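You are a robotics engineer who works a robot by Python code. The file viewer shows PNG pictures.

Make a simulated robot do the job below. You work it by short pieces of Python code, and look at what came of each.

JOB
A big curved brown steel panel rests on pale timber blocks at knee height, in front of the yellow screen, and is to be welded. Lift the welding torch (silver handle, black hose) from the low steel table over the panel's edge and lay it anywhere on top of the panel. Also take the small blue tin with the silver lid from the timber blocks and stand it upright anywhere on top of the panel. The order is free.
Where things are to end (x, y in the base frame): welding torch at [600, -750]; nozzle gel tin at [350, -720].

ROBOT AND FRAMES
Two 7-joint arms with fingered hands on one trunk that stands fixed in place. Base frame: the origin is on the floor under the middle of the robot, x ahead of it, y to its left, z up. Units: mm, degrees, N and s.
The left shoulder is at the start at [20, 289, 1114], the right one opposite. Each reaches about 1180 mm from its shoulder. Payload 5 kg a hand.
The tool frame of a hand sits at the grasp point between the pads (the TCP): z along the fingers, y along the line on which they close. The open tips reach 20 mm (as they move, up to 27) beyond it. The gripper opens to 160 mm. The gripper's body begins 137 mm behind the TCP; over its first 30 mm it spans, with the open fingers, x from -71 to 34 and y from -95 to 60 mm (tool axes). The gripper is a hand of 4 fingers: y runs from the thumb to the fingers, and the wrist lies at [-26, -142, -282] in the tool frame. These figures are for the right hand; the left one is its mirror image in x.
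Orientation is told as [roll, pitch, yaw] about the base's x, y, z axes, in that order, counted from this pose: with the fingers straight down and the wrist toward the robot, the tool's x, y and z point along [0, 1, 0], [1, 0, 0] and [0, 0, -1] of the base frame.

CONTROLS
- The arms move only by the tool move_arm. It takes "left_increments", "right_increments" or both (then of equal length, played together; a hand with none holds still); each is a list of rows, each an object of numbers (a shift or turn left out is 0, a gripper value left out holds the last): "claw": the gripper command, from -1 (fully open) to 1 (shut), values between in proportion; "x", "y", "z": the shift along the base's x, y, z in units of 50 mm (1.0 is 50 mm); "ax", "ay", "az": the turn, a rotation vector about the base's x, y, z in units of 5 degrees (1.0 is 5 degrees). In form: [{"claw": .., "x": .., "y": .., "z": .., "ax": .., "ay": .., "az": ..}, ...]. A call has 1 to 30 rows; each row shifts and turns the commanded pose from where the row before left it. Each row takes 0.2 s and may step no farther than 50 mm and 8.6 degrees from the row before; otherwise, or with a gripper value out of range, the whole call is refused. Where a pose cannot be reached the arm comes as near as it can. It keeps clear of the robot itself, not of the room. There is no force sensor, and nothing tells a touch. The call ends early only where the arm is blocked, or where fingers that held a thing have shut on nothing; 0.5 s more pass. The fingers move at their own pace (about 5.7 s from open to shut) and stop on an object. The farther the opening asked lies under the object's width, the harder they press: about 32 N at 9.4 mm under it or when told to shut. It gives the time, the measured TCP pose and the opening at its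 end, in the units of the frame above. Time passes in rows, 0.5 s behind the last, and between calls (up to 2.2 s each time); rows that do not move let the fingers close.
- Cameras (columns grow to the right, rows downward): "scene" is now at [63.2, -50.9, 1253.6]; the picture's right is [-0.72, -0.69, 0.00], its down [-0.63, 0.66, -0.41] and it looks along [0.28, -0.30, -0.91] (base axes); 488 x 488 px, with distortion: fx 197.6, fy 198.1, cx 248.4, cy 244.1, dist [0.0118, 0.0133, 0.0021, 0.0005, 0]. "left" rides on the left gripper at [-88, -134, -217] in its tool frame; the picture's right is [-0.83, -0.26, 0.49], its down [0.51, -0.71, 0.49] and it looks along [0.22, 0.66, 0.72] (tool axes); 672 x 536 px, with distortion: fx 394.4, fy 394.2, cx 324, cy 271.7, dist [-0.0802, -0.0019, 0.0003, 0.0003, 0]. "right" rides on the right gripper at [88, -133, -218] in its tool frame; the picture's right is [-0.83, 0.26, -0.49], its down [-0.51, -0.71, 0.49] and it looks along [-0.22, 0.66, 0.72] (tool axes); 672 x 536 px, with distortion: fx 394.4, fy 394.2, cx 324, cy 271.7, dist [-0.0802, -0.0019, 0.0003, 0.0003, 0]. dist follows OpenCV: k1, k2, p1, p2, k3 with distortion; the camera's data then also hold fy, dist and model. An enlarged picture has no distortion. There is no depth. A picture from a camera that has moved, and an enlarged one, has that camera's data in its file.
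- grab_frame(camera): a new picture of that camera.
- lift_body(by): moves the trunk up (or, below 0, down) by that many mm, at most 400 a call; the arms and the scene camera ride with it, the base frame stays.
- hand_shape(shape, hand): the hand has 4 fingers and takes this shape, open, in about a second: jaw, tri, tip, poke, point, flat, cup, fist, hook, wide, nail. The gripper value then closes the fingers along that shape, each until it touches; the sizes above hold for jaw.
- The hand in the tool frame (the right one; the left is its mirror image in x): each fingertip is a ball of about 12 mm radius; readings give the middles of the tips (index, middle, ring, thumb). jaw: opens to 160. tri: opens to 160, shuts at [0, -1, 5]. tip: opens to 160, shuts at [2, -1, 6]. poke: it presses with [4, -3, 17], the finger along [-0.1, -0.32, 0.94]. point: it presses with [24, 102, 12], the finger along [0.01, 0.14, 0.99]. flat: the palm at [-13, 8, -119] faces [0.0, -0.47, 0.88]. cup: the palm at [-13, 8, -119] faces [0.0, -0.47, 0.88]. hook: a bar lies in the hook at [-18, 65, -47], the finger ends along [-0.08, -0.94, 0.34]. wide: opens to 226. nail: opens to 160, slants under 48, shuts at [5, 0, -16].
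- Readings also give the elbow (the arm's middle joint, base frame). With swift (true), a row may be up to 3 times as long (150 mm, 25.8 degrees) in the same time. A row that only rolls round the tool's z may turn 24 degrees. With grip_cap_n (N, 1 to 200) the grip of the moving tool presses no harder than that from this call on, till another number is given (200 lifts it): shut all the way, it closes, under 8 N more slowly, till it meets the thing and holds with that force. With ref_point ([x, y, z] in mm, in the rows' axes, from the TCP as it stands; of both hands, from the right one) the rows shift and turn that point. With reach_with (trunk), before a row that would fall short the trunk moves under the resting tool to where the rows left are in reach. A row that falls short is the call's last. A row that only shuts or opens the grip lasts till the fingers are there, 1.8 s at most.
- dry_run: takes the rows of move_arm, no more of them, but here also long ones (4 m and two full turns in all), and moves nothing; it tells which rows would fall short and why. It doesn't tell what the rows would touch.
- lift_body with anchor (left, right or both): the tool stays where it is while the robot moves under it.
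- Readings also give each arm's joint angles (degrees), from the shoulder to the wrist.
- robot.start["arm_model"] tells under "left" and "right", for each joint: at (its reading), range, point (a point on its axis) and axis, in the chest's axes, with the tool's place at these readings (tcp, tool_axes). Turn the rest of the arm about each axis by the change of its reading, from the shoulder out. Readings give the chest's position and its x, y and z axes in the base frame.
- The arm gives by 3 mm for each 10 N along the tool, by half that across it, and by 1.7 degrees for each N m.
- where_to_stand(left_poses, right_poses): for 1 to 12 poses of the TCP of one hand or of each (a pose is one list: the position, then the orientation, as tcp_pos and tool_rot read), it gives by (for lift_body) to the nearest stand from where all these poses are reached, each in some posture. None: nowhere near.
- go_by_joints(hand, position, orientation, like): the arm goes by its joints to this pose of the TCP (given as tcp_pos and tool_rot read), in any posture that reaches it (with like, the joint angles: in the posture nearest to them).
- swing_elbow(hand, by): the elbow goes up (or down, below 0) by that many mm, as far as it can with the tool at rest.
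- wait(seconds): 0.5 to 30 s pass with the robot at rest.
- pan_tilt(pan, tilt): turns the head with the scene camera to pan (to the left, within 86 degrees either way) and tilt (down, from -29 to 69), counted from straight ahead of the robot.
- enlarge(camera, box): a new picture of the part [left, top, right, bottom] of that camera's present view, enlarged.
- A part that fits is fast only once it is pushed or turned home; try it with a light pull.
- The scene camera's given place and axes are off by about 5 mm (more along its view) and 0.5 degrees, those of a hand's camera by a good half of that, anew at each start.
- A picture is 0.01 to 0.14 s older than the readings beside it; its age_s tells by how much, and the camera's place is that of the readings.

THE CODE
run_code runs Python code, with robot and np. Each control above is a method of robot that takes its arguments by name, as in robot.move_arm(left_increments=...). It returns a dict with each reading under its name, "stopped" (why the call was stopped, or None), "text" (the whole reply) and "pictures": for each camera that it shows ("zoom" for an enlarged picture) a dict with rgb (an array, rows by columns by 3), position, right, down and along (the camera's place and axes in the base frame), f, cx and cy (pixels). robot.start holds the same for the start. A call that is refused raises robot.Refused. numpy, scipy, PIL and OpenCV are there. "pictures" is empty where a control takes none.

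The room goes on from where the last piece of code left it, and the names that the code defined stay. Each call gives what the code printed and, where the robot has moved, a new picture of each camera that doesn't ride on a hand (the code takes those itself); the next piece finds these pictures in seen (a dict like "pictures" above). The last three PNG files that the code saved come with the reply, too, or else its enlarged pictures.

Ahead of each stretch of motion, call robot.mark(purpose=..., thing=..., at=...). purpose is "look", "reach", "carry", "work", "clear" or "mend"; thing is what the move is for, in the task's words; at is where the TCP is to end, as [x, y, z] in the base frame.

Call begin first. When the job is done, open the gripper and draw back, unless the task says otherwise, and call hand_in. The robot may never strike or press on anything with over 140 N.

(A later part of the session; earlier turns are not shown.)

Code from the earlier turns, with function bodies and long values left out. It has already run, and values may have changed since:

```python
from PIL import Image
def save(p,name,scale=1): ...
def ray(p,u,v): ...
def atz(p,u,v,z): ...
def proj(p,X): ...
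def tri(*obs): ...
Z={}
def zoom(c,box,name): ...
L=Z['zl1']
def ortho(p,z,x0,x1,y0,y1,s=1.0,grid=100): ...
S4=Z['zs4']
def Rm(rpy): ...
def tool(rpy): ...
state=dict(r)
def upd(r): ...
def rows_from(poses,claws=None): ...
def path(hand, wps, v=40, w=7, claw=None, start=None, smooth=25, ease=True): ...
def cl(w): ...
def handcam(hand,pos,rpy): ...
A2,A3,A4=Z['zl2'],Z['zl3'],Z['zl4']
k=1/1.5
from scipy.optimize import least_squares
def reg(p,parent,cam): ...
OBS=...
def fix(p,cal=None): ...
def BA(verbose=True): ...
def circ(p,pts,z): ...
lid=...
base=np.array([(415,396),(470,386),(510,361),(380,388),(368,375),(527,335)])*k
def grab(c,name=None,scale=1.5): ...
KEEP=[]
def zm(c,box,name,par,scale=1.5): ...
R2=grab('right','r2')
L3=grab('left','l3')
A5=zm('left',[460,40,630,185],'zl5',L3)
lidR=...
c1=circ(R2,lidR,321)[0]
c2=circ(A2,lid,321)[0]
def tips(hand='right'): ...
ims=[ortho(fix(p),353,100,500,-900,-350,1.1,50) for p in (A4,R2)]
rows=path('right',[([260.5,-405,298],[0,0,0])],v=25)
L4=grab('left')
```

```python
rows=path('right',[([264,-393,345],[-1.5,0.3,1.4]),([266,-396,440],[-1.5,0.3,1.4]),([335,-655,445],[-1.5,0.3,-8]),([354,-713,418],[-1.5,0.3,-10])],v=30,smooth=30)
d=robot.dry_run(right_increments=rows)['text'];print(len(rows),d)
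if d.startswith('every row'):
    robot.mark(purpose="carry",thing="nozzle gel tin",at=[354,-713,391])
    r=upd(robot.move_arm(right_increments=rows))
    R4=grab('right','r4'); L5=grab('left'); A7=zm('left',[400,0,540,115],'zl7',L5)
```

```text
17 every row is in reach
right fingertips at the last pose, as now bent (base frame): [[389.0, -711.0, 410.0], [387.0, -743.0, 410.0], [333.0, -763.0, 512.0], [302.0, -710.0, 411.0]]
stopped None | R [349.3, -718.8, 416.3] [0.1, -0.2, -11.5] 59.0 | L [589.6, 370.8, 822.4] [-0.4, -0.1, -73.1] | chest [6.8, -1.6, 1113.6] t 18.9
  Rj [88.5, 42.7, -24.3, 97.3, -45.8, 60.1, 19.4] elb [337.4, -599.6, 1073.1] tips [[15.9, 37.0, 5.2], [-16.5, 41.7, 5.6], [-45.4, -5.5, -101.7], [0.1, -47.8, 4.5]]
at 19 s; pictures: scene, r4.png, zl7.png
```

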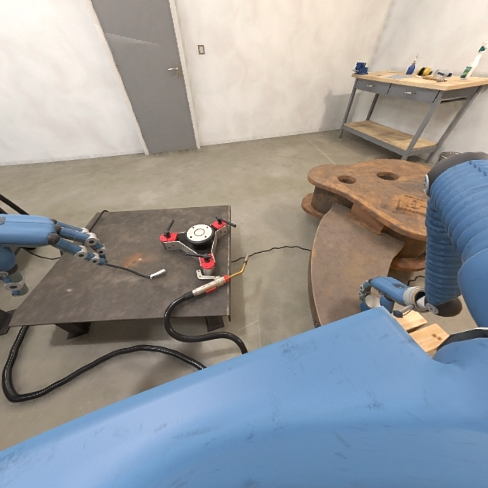

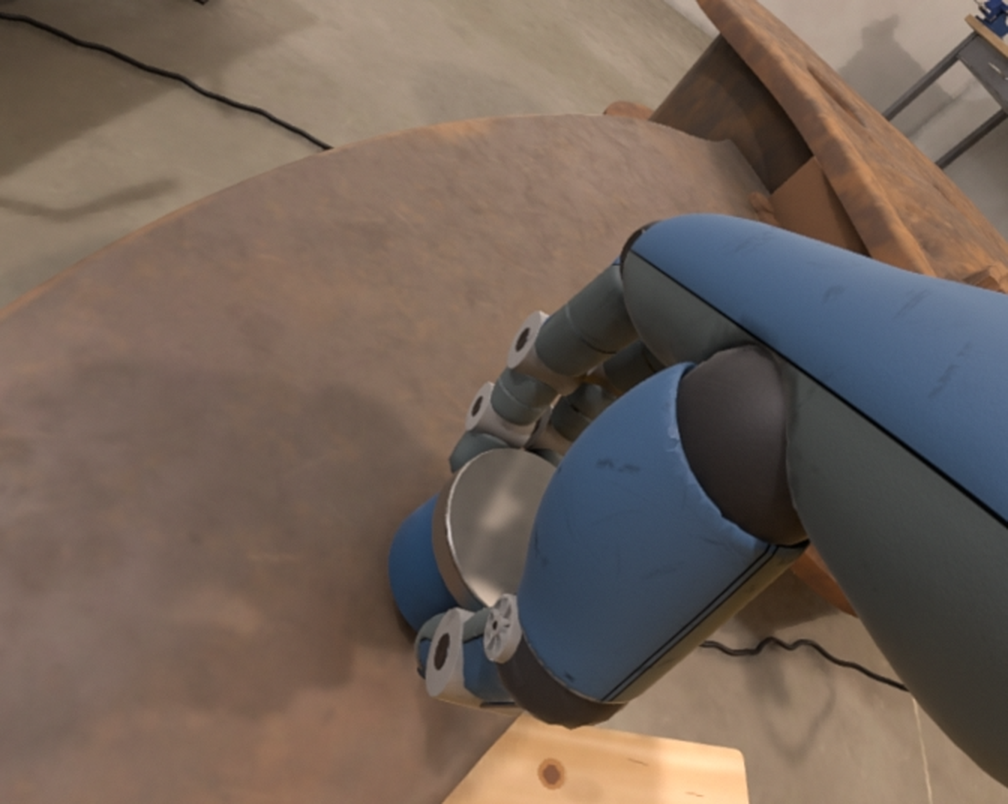

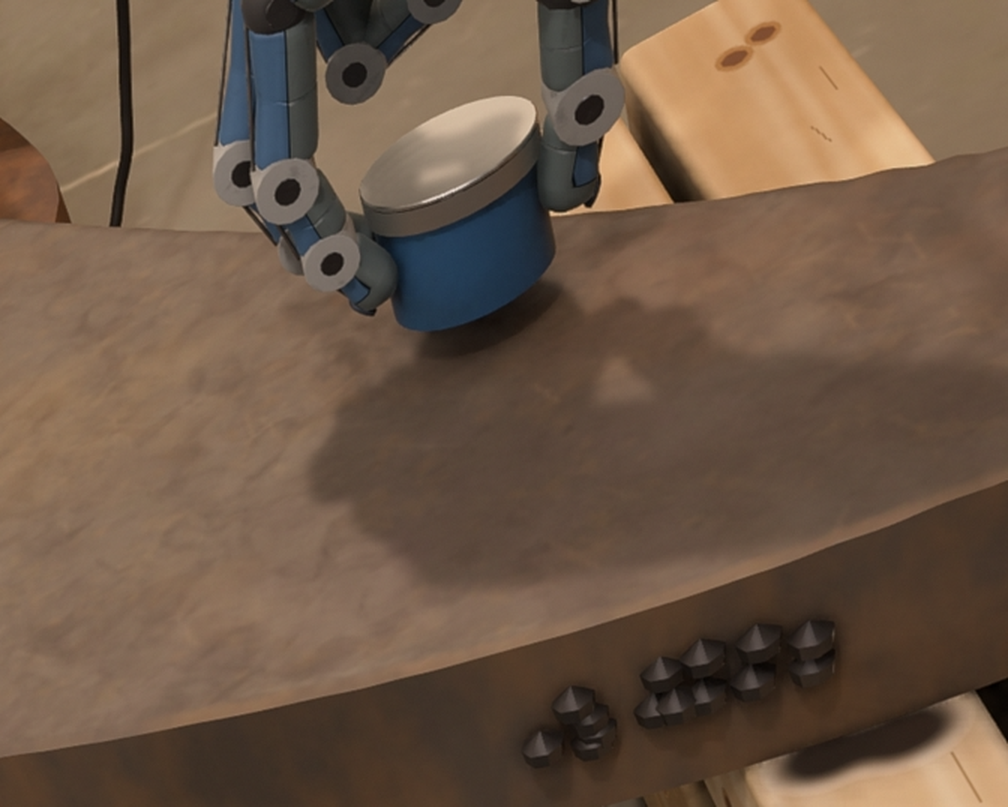

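```python
F7=fix(A7);F4=fix(R4)
def linefit(P): 
    P=np.array(P)[:,:2]; c=P.mean(0); n=np.linalg.svd(P-c)[2][1]; return c,n
for z in(345,350,355,360):
    a=[atz(F7,u*k,v*k,z) for u,v in[(580,214),(670,203),(750,193),(850,178)]]
    b=[atz(F4,u*k,v*k,z) for u,v in[(515,720),(480,760),(445,801)]]
    c,n=linefit(a); print(z,[round(float((q[:2]-c)@n),1) for q in b],np.round(b[0]))
lid7=np.array([(360,195),(372,167),(410,131),(460,105),(505,96),(535,110),(532,135),(505,163),(460,191),(410,209),(380,211)])*k
base7=np.array([(397,322),(425,331),(470,322),(510,302),(545,272)])*k
lid4=np.array([(447,515),(452,485),(470,460),(505,449),(545,458),(452,555),(470,590),(485,604)])*k
base4=np.array([(389,560),(397,530),(392,590),(402,615)])*k
for z in(433,437,441): print('lid',z,circ(F7,lid7,z),circ(F4,lid4,z))
for z in(375,379,383): print('base',z,circ(F7,base7,z),circ(F4,base4,z))
```

```text
345 [-19.0, -19.9, -20.2] [ 292. -780.  345.]
350 [-12.8, -13.7, -14.0] [ 292. -777.  350.]
355 [-6.6, -7.5, -7.8] [ 291. -774.  355.]
360 [-0.4, -1.3, -1.6] [ 290. -771.  360.]
lid 433 (array([ 344.2, -740.2,   37.6]), np.float64(1.5)) (array([ 348.3, -729.9,   39.7]), np.float64(0.5))
lid 437 (array([ 345. , -732.2,   37.4]), np.float64(1.5)) (array([ 346. , -727.4,   38.9]), np.float64(0.5))
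lid 441 (array([ 345.9, -724.2,   37.1]), np.float64(1.5)) (array([ 343.8, -724.9,   38.1]), np.float64(0.4))
base 375 (array([ 344.4, -739.9,   37.6]), np.float64(0.1)) (array([ 348.9, -730.6,   41.4]), np.float64(0.0))
base 379 (array([ 345.1, -732.6,   37.3]), np.float64(0.1)) (array([ 347.2, -728.6,   40.7]), np.float64(0.0))
base 383 (array([ 345.9, -725.2,   37.1]), np.float64(0.1)) (array([ 345.4, -726.7,   40.1]), np.float64(0.0))
at 19 s; pictures: none, as the robot has not moved
```

```python
rows=path('right',[([354,-714,400],[-1,0,-11.5]),([354,-714,391],[-1,0,-11.5])],v=8,smooth=4)
r=upd(robot.move_arm(right_increments=rows))
R5=grab('right','r5'); L6=grab('left'); A8=zm('left',[400,0,540,115],'zl8',L6)
```

```text
stopped None | R [354.4, -714.3, 395.8] [-1.3, 0.0, -11.5] 59.1 | L [589.2, 371.3, 822.5] [-0.4, -0.2, -73.1] | chest [6.3, -1.0, 1113.8] t 20.2
  Rj [85.5, 41.7, -21.5, 95.6, -42.7, 59.1, 17.8] elb [341.7, -596.2, 1054.3] tips [[15.9, 37.0, 5.2], [-16.5, 41.7, 5.6], [-45.4, -5.5, -101.7], [0.1, -47.8, 4.5]]
at 20 s; pictures: scene, r5.png, zl8.png
```

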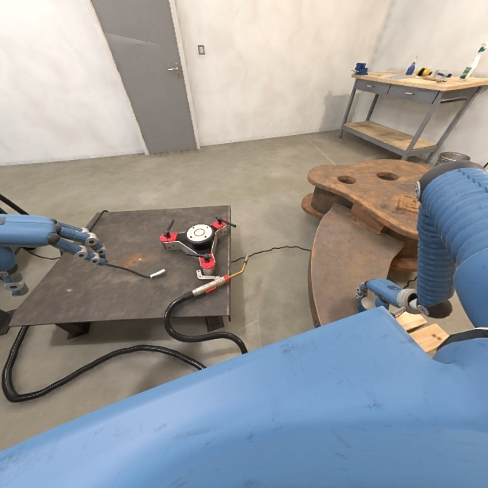

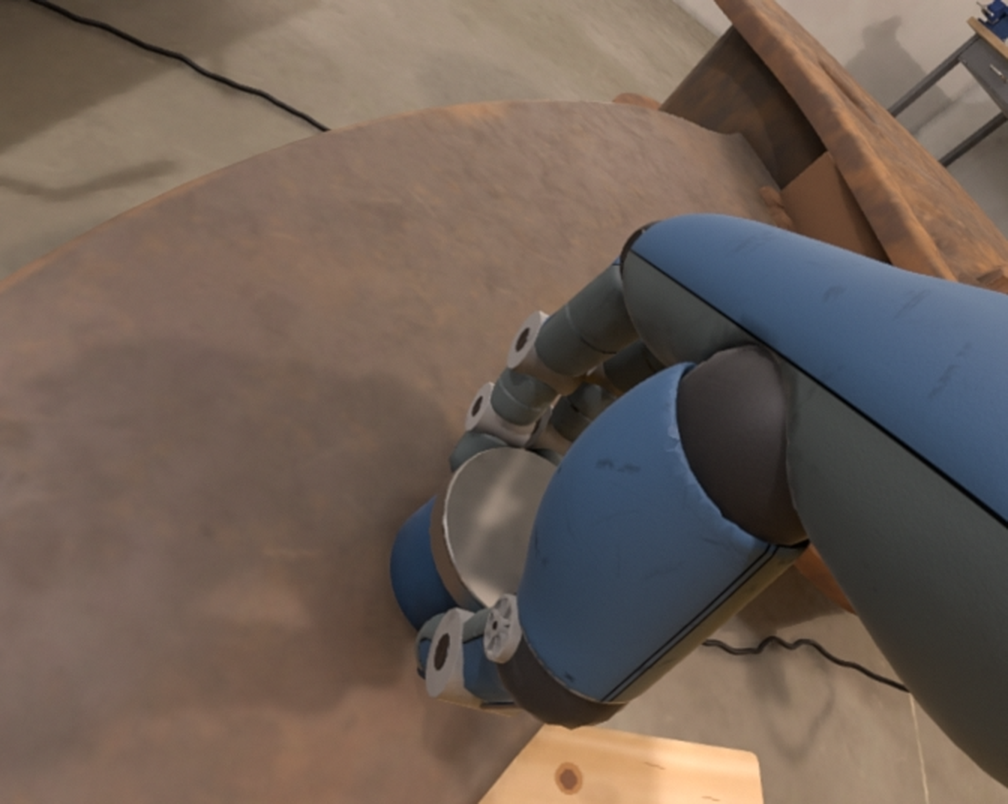

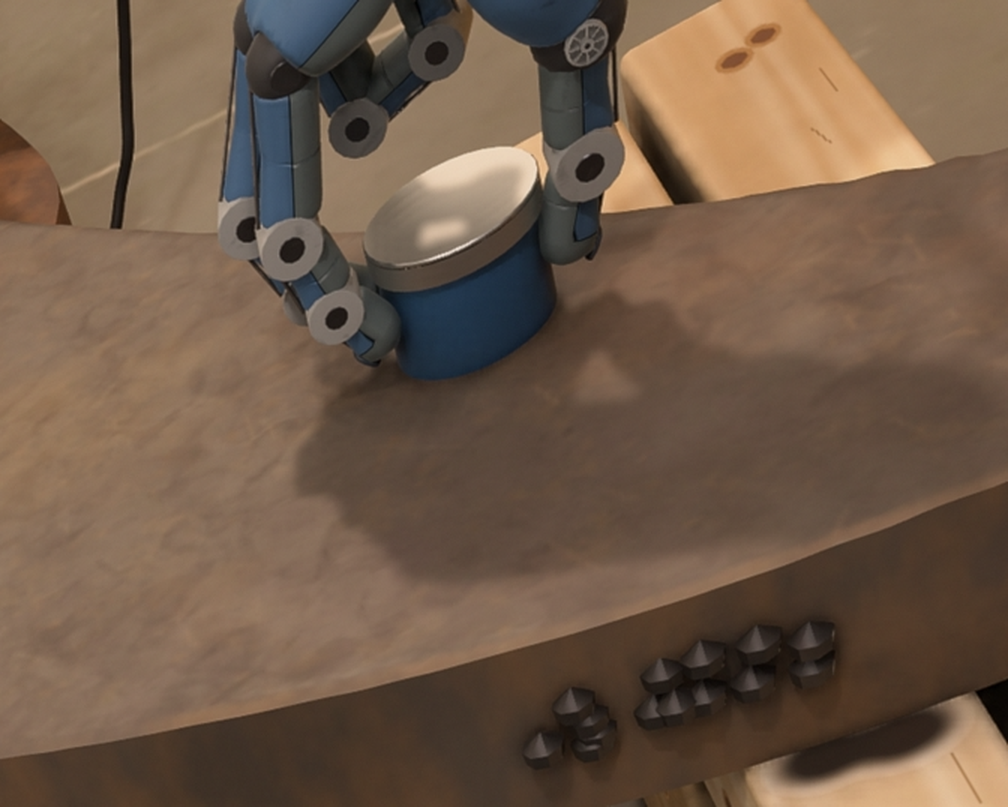

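```python
sil=[(A3,np.array([(414,400),(455,510),(495,612),(556,480),(594,592)])*k),(S4,np.array([(367,439),(440,406),(518,371),(387,493),(450,465)])/2),(L,np.array([(278,330),(332,288),(312,361),(345,337)]))]
rays=[ray(fix(p),u,v) for p,pts in sil for u,v in pts]
def f(x):
    a=np.array([x[0],40,x[1]]);d=np.array([x[2],1,x[3]]);d/=np.linalg.norm(d)
    out=[]
    for o,r_ in rays:
        n=np.cross(d,r_);n/=np.linalg.norm(n);out.append(abs((o-a)@n)-x[4])
    return out+[x[3]*10]
s=least_squares(f,[742,325,-.18,0,22]);print(s.x.round(3),np.round(s.fun,1))
ims=[ortho(fix(p),323,660,920,-140,160,0.6,50) for p in (A3,L,S4)]
Image.fromarray(np.hstack(ims)).save('o1.png')
rows=path('right',[([354,-714,470],[0,0,-10]),([470,-480,540],[0,0,-2]),([735,35,540],[0,0,10])],v=44,smooth=30,start=([354,-714,391],[-1,0,-11.5]))
print(len(rows),robot.dry_run(right_increments=rows)['text'])
```

```text
[ 7.32874e+02  3.34460e+02 -2.56000e-01  1.03000e-01  1.94650e+01] [ 2.7  1.2 -0.7  0.8 -1.1  0.1  0.9  1.6 -0.6 -0.2 -2.6 -3.1 -0.2  1.2
  1. ]
23 every row is in reach
right fingertips at the last pose, as now bent (base frame): [[769.0, 56.0, 534.0], [780.0, 26.0, 534.0], [737.0, -11.0, 642.0], [688.0, 26.0, 535.0]]
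at 20 s; pictures: scene, o1.png
```

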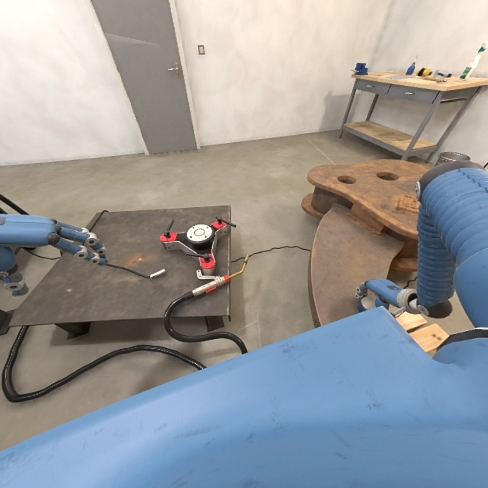

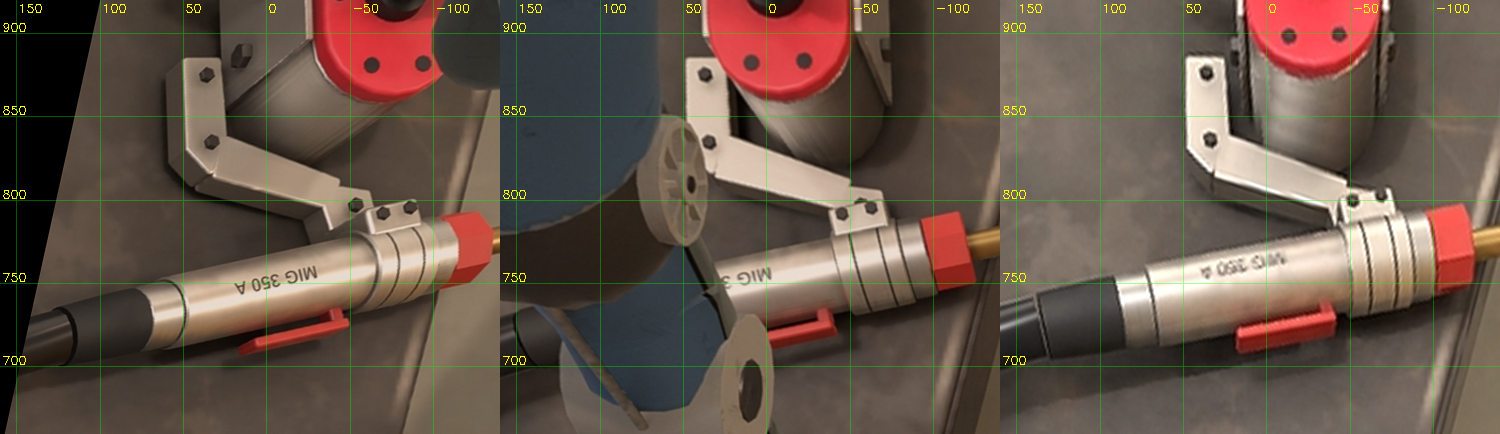

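```python
CMD=([354,-714,391],[-1,0,-11.5])
robot.mark(purpose="clear",thing="nozzle gel tin",at=[354,-716,470])
rows=[dict(claw=cl(96))]+path('right',[([353,-717,470],[0,0,-11])],v=30,start=CMD)
r=upd(robot.move_arm(right_increments=rows)); CMD=([353,-717,470],[0,0,-11])
robot.mark(purpose="reach",thing="welding torch",at=[737,42,324])
rows=path('right',[([733,42,520],[0,0,12])],v=47,start=CMD,claw=cl(68))
r=upd(robot.move_arm(right_increments=rows))
if r['stopped'] is None:
    r=upd(robot.lift_body(by=-100)); print(r['trunk travel left (down, up)'])
R6=grab('right','r6'); L7=grab('left','l7'); B1=zm('right',[130,230,430,500],'zr3',R6)
```

```text
stopped None | R [352.9, -717.8, 469.0] [-0.2, 0.1, -10.9] 96.9 | L [589.3, 370.8, 822.3] [-0.4, -0.1, -73.1] | chest [7.2, -1.6, 1112.4] t 22.8
  Rj [97.4, 41.1, -31.3, 103.7, -48.3, 60.1, 19.9] elb [347.4, -598.7, 1123.5] tips [[15.7, 60.6, 5.8], [-15.4, 59.9, 5.9], [-44.9, -11.1, -87.3], [-0.5, -61.7, 4.8]]
stopped None | R [734.8, 41.3, 519.1] [-0.6, 0.3, 11.9] 67.0 | L [589.7, 372.6, 822.2] [-0.4, -0.2, -73.1] | chest [8.9, 3.0, 1113.7] t 27.5
  Rj [101.2, -15.6, 17.4, 79.2, 44.2, 22.6, -45.4] elb [443.0, -157.8, 1164.2] tips [[15.4, 46.5, 5.5], [-16.3, 45.8, 5.9], [-44.9, -11.1, -87.3], [-0.3, -48.0, 4.7]]
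stopped None | R [734.1, 42.4, 419.6] [-0.2, -0.1, 11.8] 67.0 | L [589.8, 373.0, 721.3] [-0.4, -0.2, -73.1] | chest [8.6, 3.2, 1013.7] t 29.4
  Rj [101.2, -15.2, 17.9, 79.3, 43.5, 22.9, -45.3] elb [445.3, -162.7, 1063.9] tips [[15.4, 46.5, 5.5], [-16.3, 45.8, 5.9], [-44.9, -11.1, -87.3], [-0.3, -48.0, 4.7]]
[-15.0, 675.0]
at 29 s; pictures: scene, r6.png, l7.png, zr3.png
```

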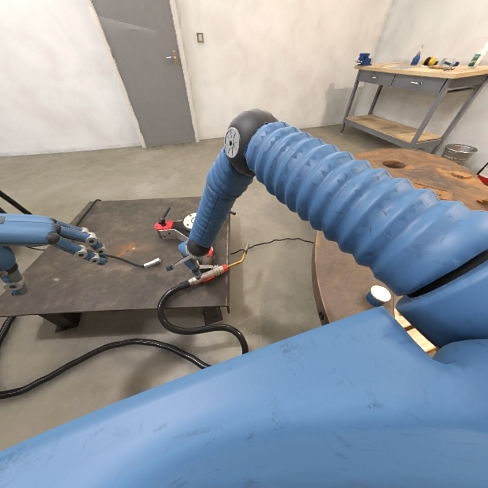

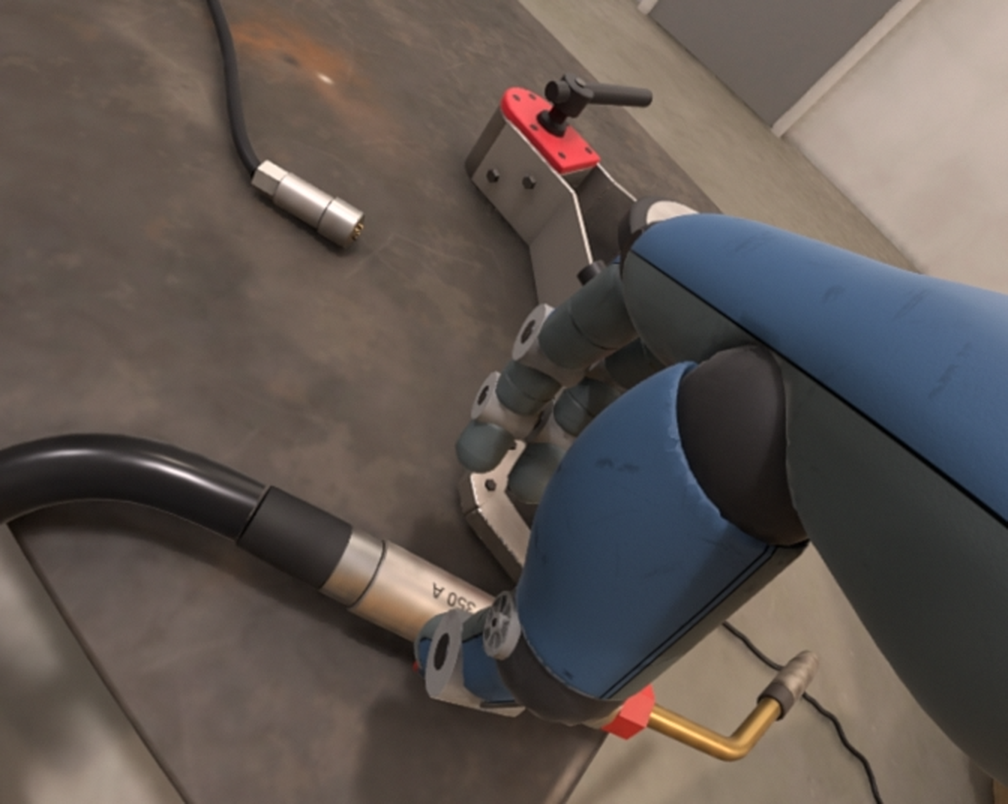

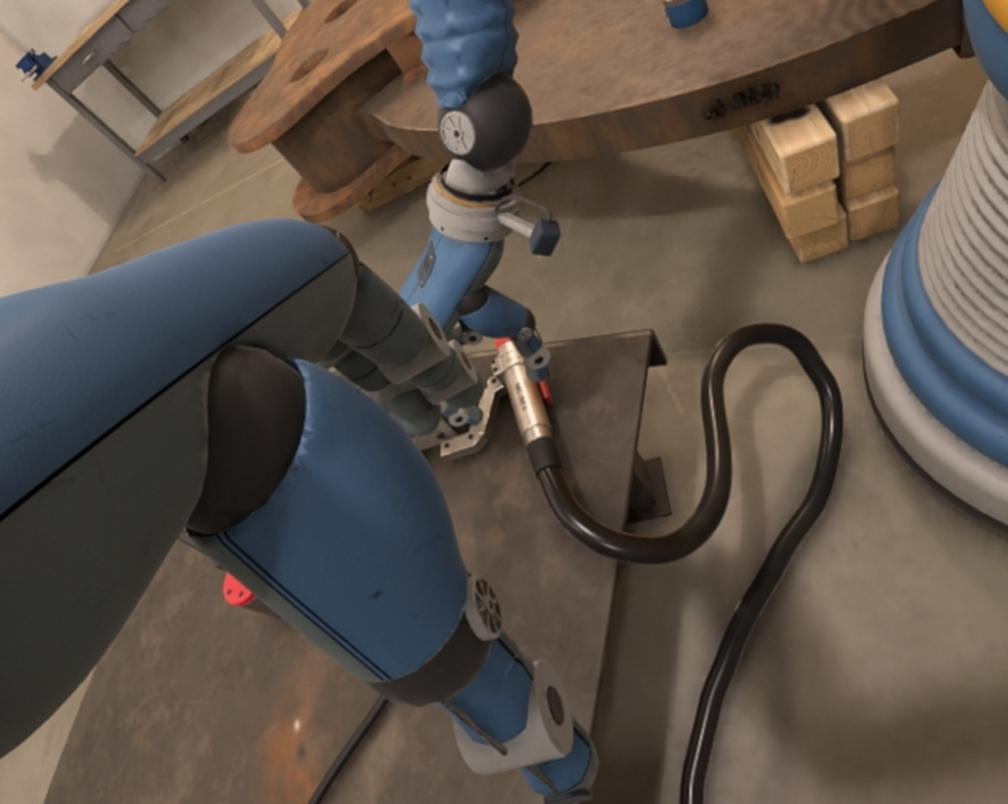

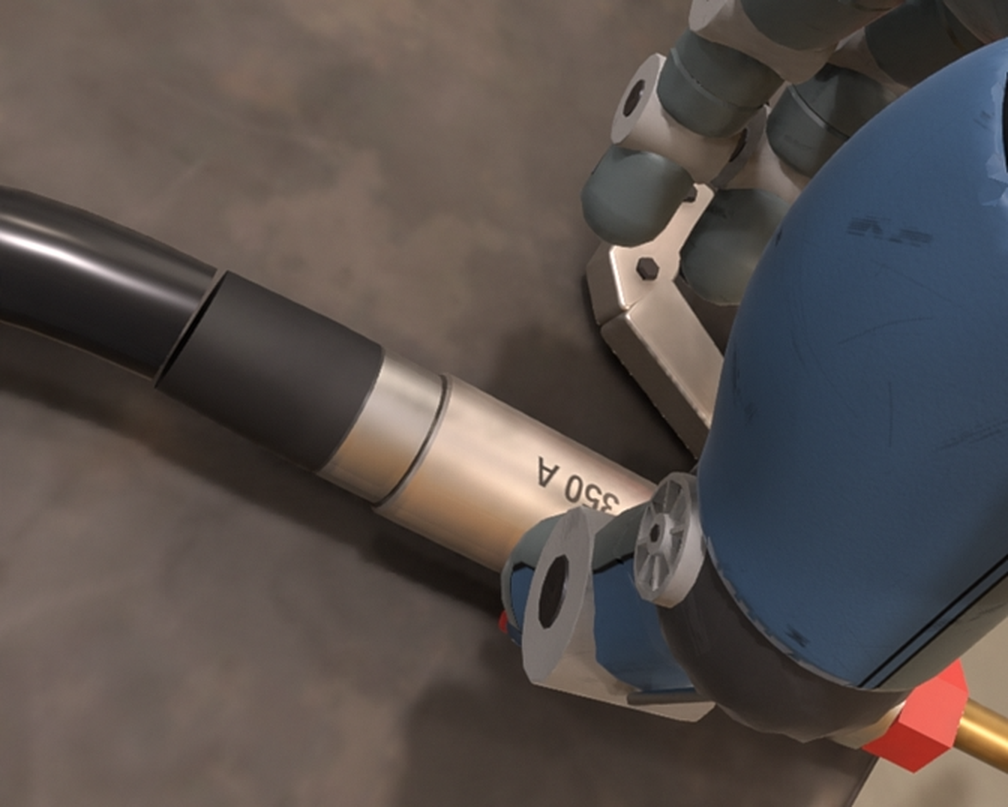

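```python
OBS['b2'].append((B1,648*k,268*k)); OBS['tip'].append((R6,812*k,657*k)); OBS['bend'].append((R6,732*k,749*k))
OBS['A']=[(B1,547*k,472*k),(A3,497*k,519*k),(S4,418/2,430/2)]
PT=BA(False); print({n:PT[n].round(1) for n in('A','b2','tip','bend','tabc','lid')})
sil=[(A3,np.array([(414,400),(455,510),(495,612),(556,480),(594,592)])*k),(S4,np.array([(367,439),(440,406),(518,371),(387,493),(450,465)])/2),(L,np.array([(278,330),(332,288)])),(B1,np.array([(450,376),(560,433),(650,481),(376,511),(440,543),(495,571)])*k)]
rays=[ray(fix(p),u,v) for p,pts in sil for u,v in pts]
s=least_squares(f,[742,325,-.18,0,22]);print(np.round(s.x,3).tolist(),np.round(s.fun,1))
print('trigger rear',tri((fix(B1),501*k,622*k),(fix(A3),586*k,493*k),(fix(S4),456/2,470/2)))
for z in (295,300,305): print('table edge',z,atz(fix(R6),8*k,525*k,z).round(),atz(fix(R6),185*k,800*k,z).round(),atz(fix(S4),200/2,670/2,z).round(),atz(fix(S4),600/2,658/2,z).round())
ims=[ortho(fix(p),328,620,900,-100,200,0.6,50) for p in (B1,S4)]
Image.fromarray(np.hstack(ims)).save('o1.png')
CMD=([733,42,420],[0,0,12])
print(robot.dry_run(right_increments=path('right',[([738,43,323],[0,0,12])],v=22,start=CMD))['text'])
```

```text
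{'scene': array([  3.08,  -1.88, -13.3 ,  -0.13,  -0.14,   0.26]), 'left': array([-0.56,  1.39,  1.36,  0.1 , -0.16, -0.01]), 'right': array([ 1.34, -3.02, 10.43, -0.06,  0.12, -0.04])}
{'A': array([737.6,  32.6, 351.2]), 'b2': array([834.2,  32.8, 325.8]), 'tip': array([ 927.4, -297.2,  307.2]), 'bend': array([ 797.6, -215.5,  315.1]), 'tabc': array([560.9, -72.2, 299.3]), 'lid': array([ 261.9, -403. ,  325.6])}
[732.841, 336.706, -0.263, 0.107, 19.494] [ 2.4  1.2 -0.5  0.7 -1.5  0.   0.8  1.4 -0.7 -0.3 -2.7 -3.3  0.1  0.4
  0.3  0.2  0.6  1.1  1.1]
trigger rear (array([709.6,  16.7, 329.1]), [2.7, 1.4, 3.4])
table edge 295 [647. 218. 295.] [604.  69. 295.] [643. 197. 295.] [570. -47. 295.]
table edge 300 [646. 216. 300.] [604.  69. 300.] [640. 196. 300.] [568. -47. 300.]
table edge 305 [646. 214. 305.] [604.  70. 305.] [638. 195. 305.] [566. -47. 305.]
every row is in reach
right fingertips at the last pose, as now bent (base frame): [[781.0, 65.0, 315.0], [788.0, 35.0, 315.0], [738.0, -5.0, 409.0], [692.0, 31.0, 316.0]]
at 29 s; pictures: scene, o1.png
```

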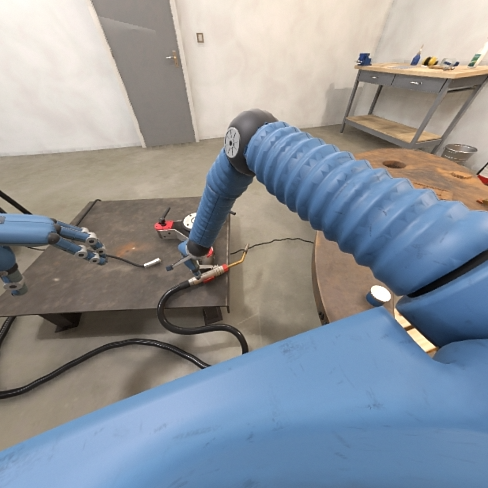

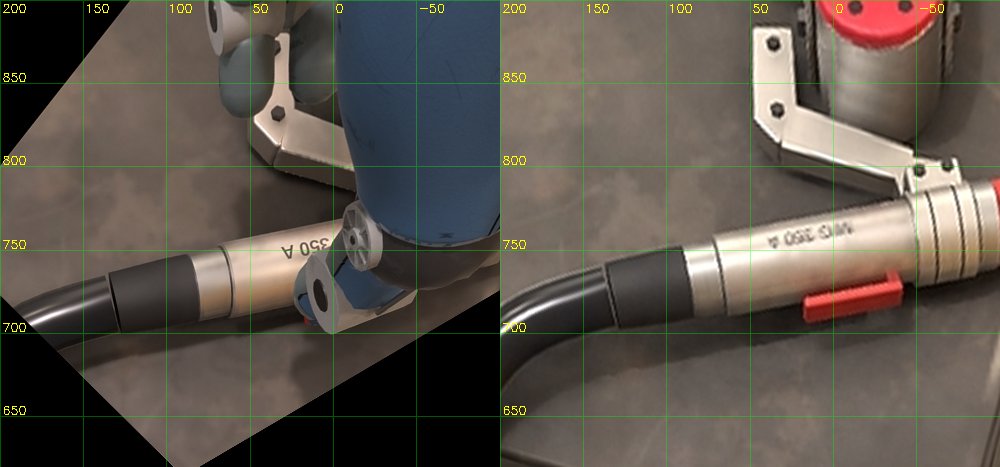

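```python
G=([735,43.5,325],[2,0,11])
r=upd(robot.move_arm(right_increments=path('right',[G],v=20,start=CMD)+[dict(),dict(claw=1.0)],grip_cap_n=200)); CMD=G
R7=grab('right','r7'); L8=grab('left'); A9=zm('left',[280,190,440,330],'zl9',L8)
S2=grab('scene'); C1=zm('scene',[150,220,260,330],'zs8',S2,2)
```

```text
stopped None | R [737.1, 41.6, 320.7] [1.9, 0.0, 10.7] 14.2 | L [589.9, 373.0, 721.0] [-0.4, -0.2, -73.1] | chest [8.4, 3.5, 1014.4] t 33.9
  Rj [87.1, -12.3, 19.9, 66.9, 39.0, 24.1, -47.7] elb [450.3, -183.9, 959.3] tips [[13.9, 8.7, 4.2], [-15.2, 6.7, 1.7], [-45.2, -9.4, -99.1], [0.7, -14.8, -0.3]]
at 35 s; pictures: scene, r7.png, zl9.png, zs8.png
```

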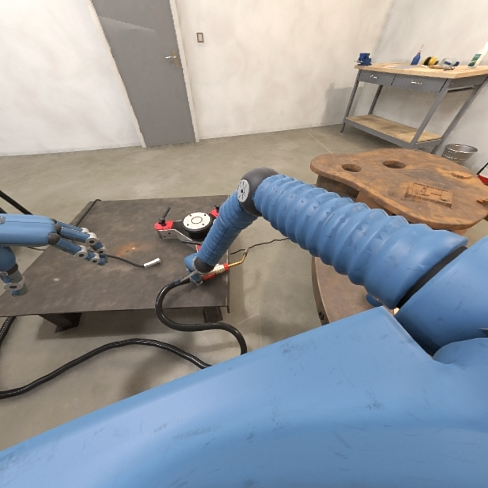

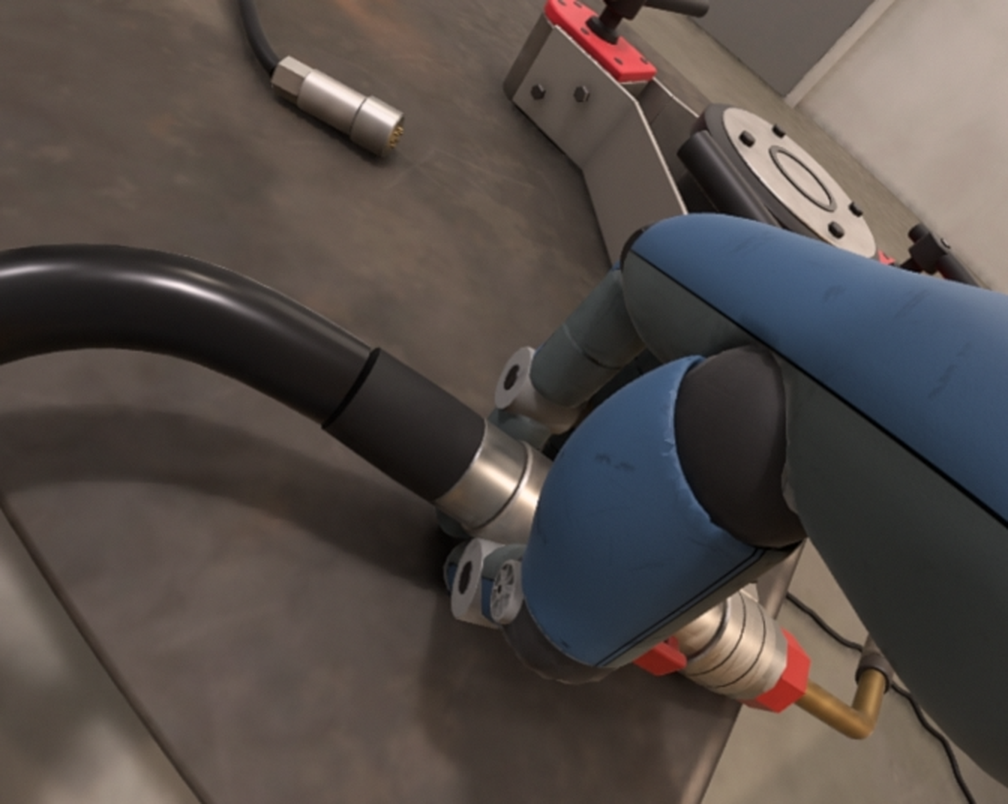

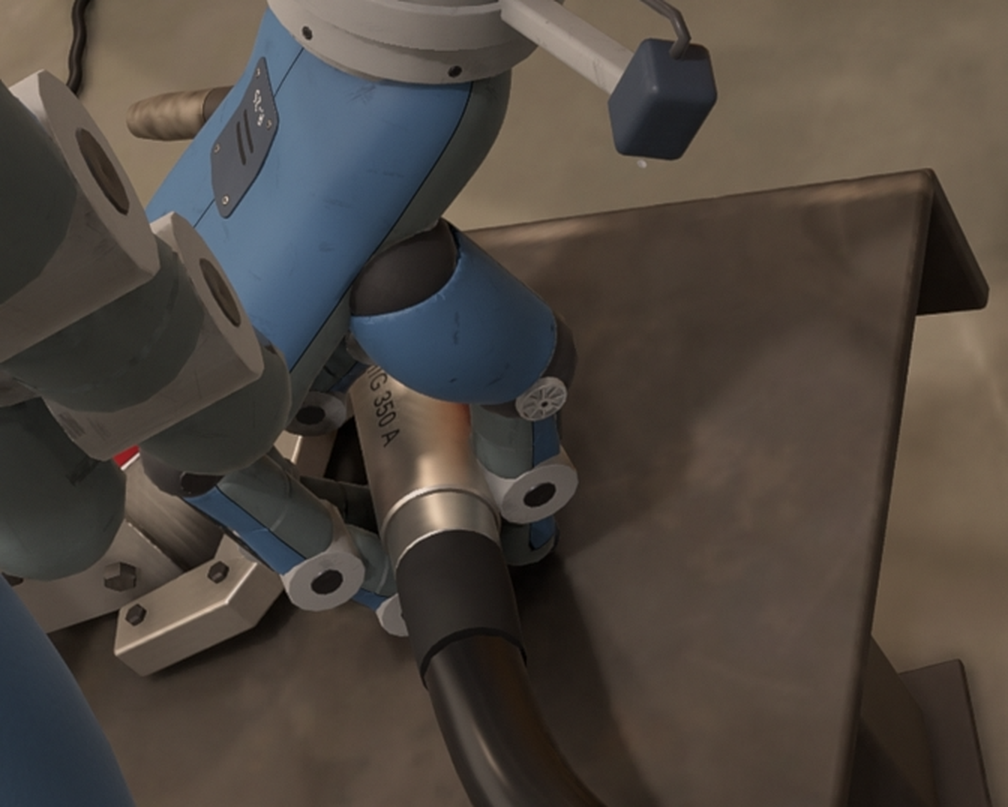

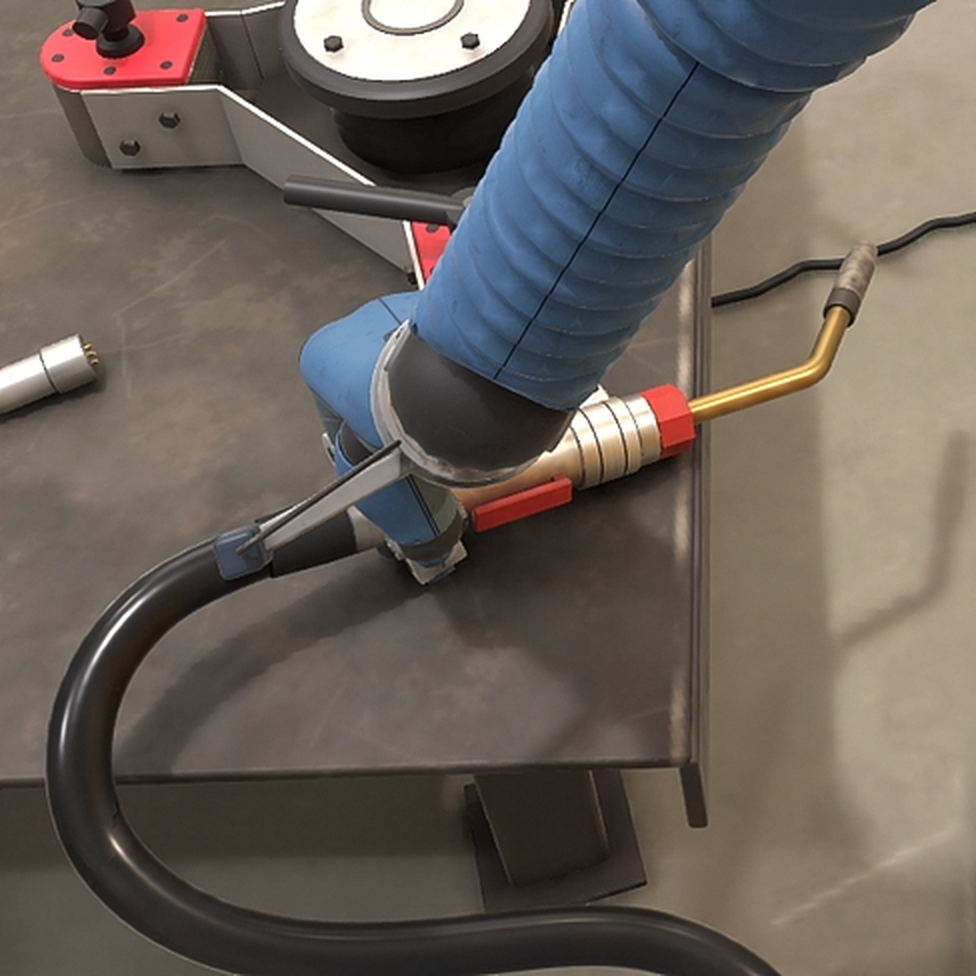

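```python
robot.mark(purpose="carry",thing="welding torch",at=[570,-680,385])
G=([720,50,385],[2,0,11])
r=upd(robot.move_arm(right_increments=path('right',[([728,49,342],[2,0,11]),G],v=12,start=CMD,smooth=8))); CMD=G
R8=grab('right','r8'); L9=grab('left'); A10=zm('left',[270,170,450,330],'zl10',L9)
S3=grab('scene'); C2=zm('scene',[150,210,270,330],'zs9',S3,2)
```

```text
stopped None | R [720.3, 48.4, 383.8] [1.9, 0.0, 11.0] 8.4 | L [590.0, 373.1, 720.8] [-0.4, -0.2, -73.1] | chest [8.9, 3.5, 1014.4] t 37.3
  Rj [95.8, -11.7, 21.9, 77.8, 39.1, 26.5, -45.4] elb [456.4, -187.1, 1028.3] tips [[13.2, 5.6, 4.2], [-16.2, 7.1, 5.5], [-45.1, -6.9, -103.6], [-2.9, -14.0, 1.0]]
at 37 s; pictures: scene, r8.png, zl10.png, zs9.png
```

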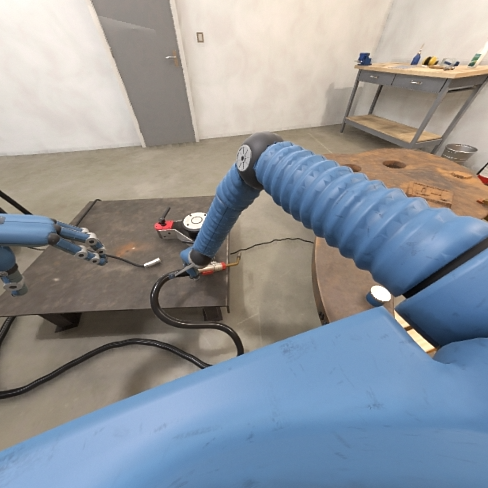

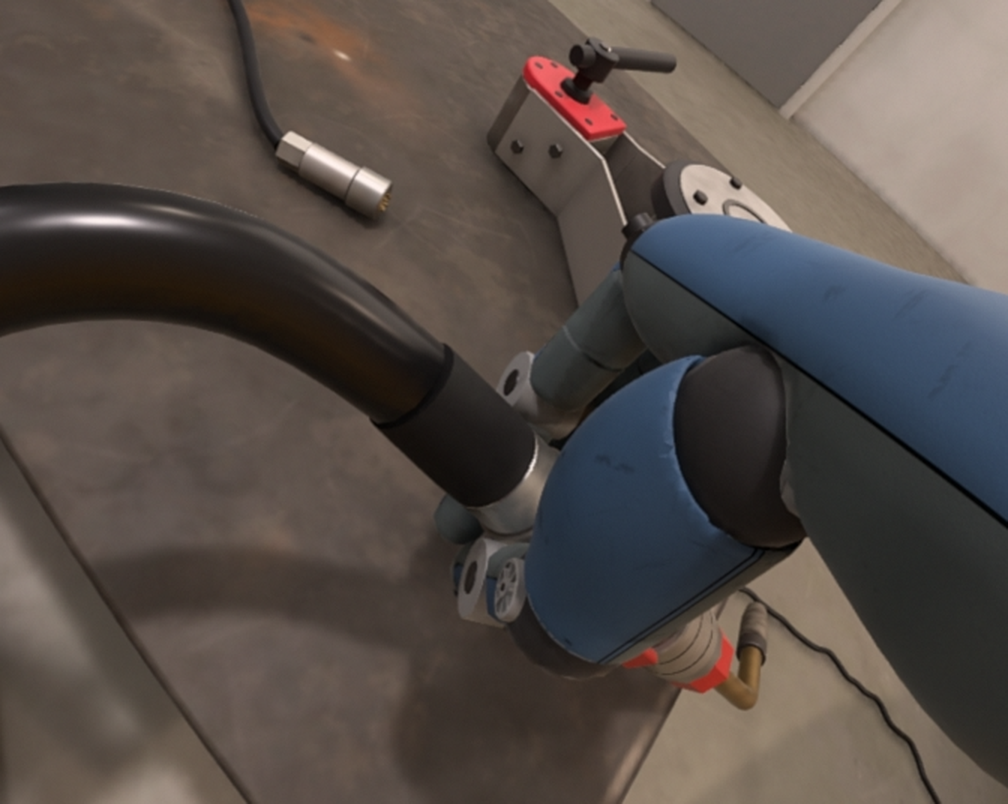

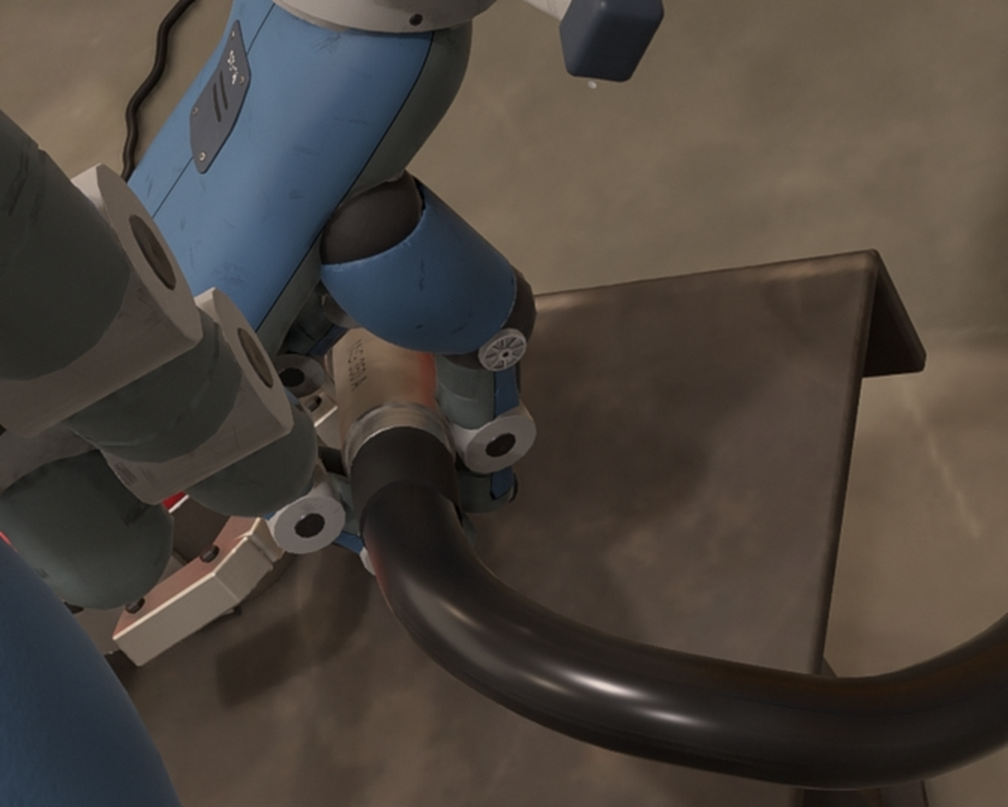

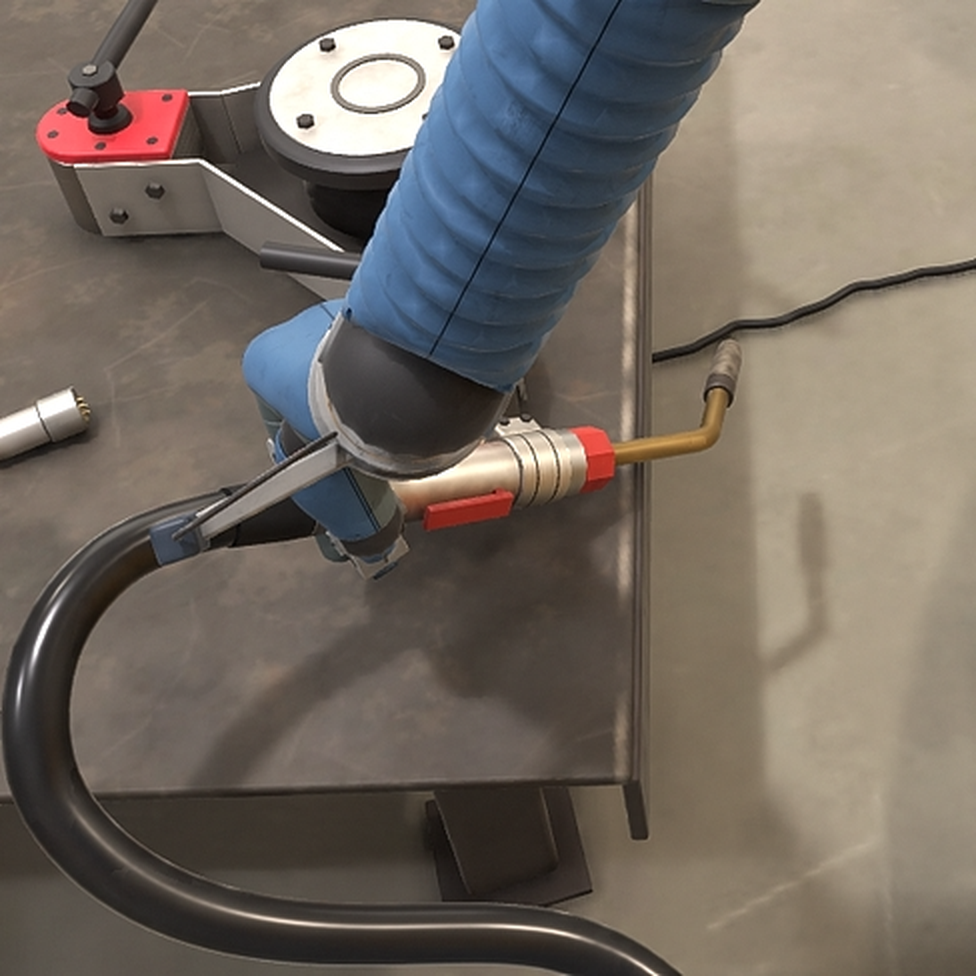

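```python
def T(*o): return tri(*[(fix(p),u,v) for p,u,v in o])
print('closed: tip/bend/root',T((C1,818/2,372/2),(R7,860*k,725*k)),T((C1,692/2,410/2),(R7,803*k,695*k)),T((C1,840/2,312/2),(R7,873*k,678*k)))
print('closed: sleeve end',T((R7,350*k,388*k),(A9,473*k,665*k)),'sleeve front',T((R7,460*k,460*k),(A9,448*k,560*k)),'b1',T((A9,135*k,614*k),(C1,410/2,276/2)))
print('lift: tip',T((C2,730/2,346/2),(R8,754*k,608*k)),'bend',T((C2,710/2,438/2),(R8,745*k,698*k)),'root',T((C2,614/2,452/2),(R8,720*k,680*k)))
print('lift: sleeve end',T((R8,410*k,383*k),(A10,410*k,515*k),(C2,230/2,518/2)),'sleeve front',T((R8,497*k,468*k),(A10,402*k,465*k)))
for z in (340,360,380): print(z,atz(fix(A10),135*k,605*k,z).round(),atz(fix(A10),209*k,553*k,z).round())
```

```text
closed: tip/bend/root (array([ 804.5, -219.2,  296.6]), [0.5, 0.5]) (array([ 768.1, -128.3,  333.7]), [2.2, 2.2]) (array([ 859.9, -252.2,  282.5]), [2.1, 2.1])
closed: sleeve end (array([719.7, 125.5, 373.5]), [0.4, 0.4]) sleeve front (array([729.1,  80.4, 367.3]), [0.8, 0.8]) b1 (array([897.1,  27.5, 341.9]), [24.6, 24.6])
lift: tip (array([ 936.2, -241.3,  231.8]), [0.6, 0.6]) bend (array([ 805.3, -189.4,  290.4]), [0.2, 0.2]) root (array([ 764.4, -114.5,  349.9]), [1.7, 1.7])
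lift: sleeve end (array([700.8, 112. , 460.5]), [1.5, 1.5, 1.5]) sleeve front (array([714.4,  72.4, 438.3]), [1.0, 1.0])
340 [895.  21. 340.] [858.   6. 340.]
360 [881.  36. 360.] [845.  21. 360.]
380 [867.  51. 380.] [832.  37. 380.]
at 37 s; pictures: none, as the robot has not moved
```

```python
G=([685,10,440],[-20,-3,11])
rows=path('right',[([700,38,408],[-6,-1,11]),G],v=14,w=3,start=CMD,smooth=10)
d=robot.dry_run(right_increments=rows)['text'];print(len(rows),d)
if d.startswith('every row'):
    r=upd(robot.move_arm(right_increments=rows)); CMD=G
    R9=grab('right','r9'); L10=grab('left'); A11=zm('left',[270,130,470,310],'zl11',L10)
    S7=grab('scene'); C3=zm('scene',[150,200,290,340],'zs10',S7,2)
```

```text
9 every row is in reach
right fingertips at the last pose, as now bent (base frame): [[691.0, 20.0, 431.0], [697.0, -7.0, 440.0], [675.0, -1.0, 551.0], [673.0, 3.0, 437.0]]
stopped None | R [685.6, 6.2, 439.6] [-19.6, -3.4, 11.1] 0.0 | L [590.2, 373.0, 720.9] [-0.4, -0.2, -73.1] | chest [8.0, 3.3, 1013.0] t 40.3
  Rj [100.9, -14.4, 28.8, 88.3, 53.0, 52.2, -65.6] elb [448.2, -160.7, 1065.8] tips [[13.0, 2.0, 5.1], [-17.1, 1.3, 4.0], [-45.1, -6.9, -103.6], [-0.2, -10.4, 2.2]]
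at 40 s; pictures: scene, r9.png, zl11.png, zs10.png
```

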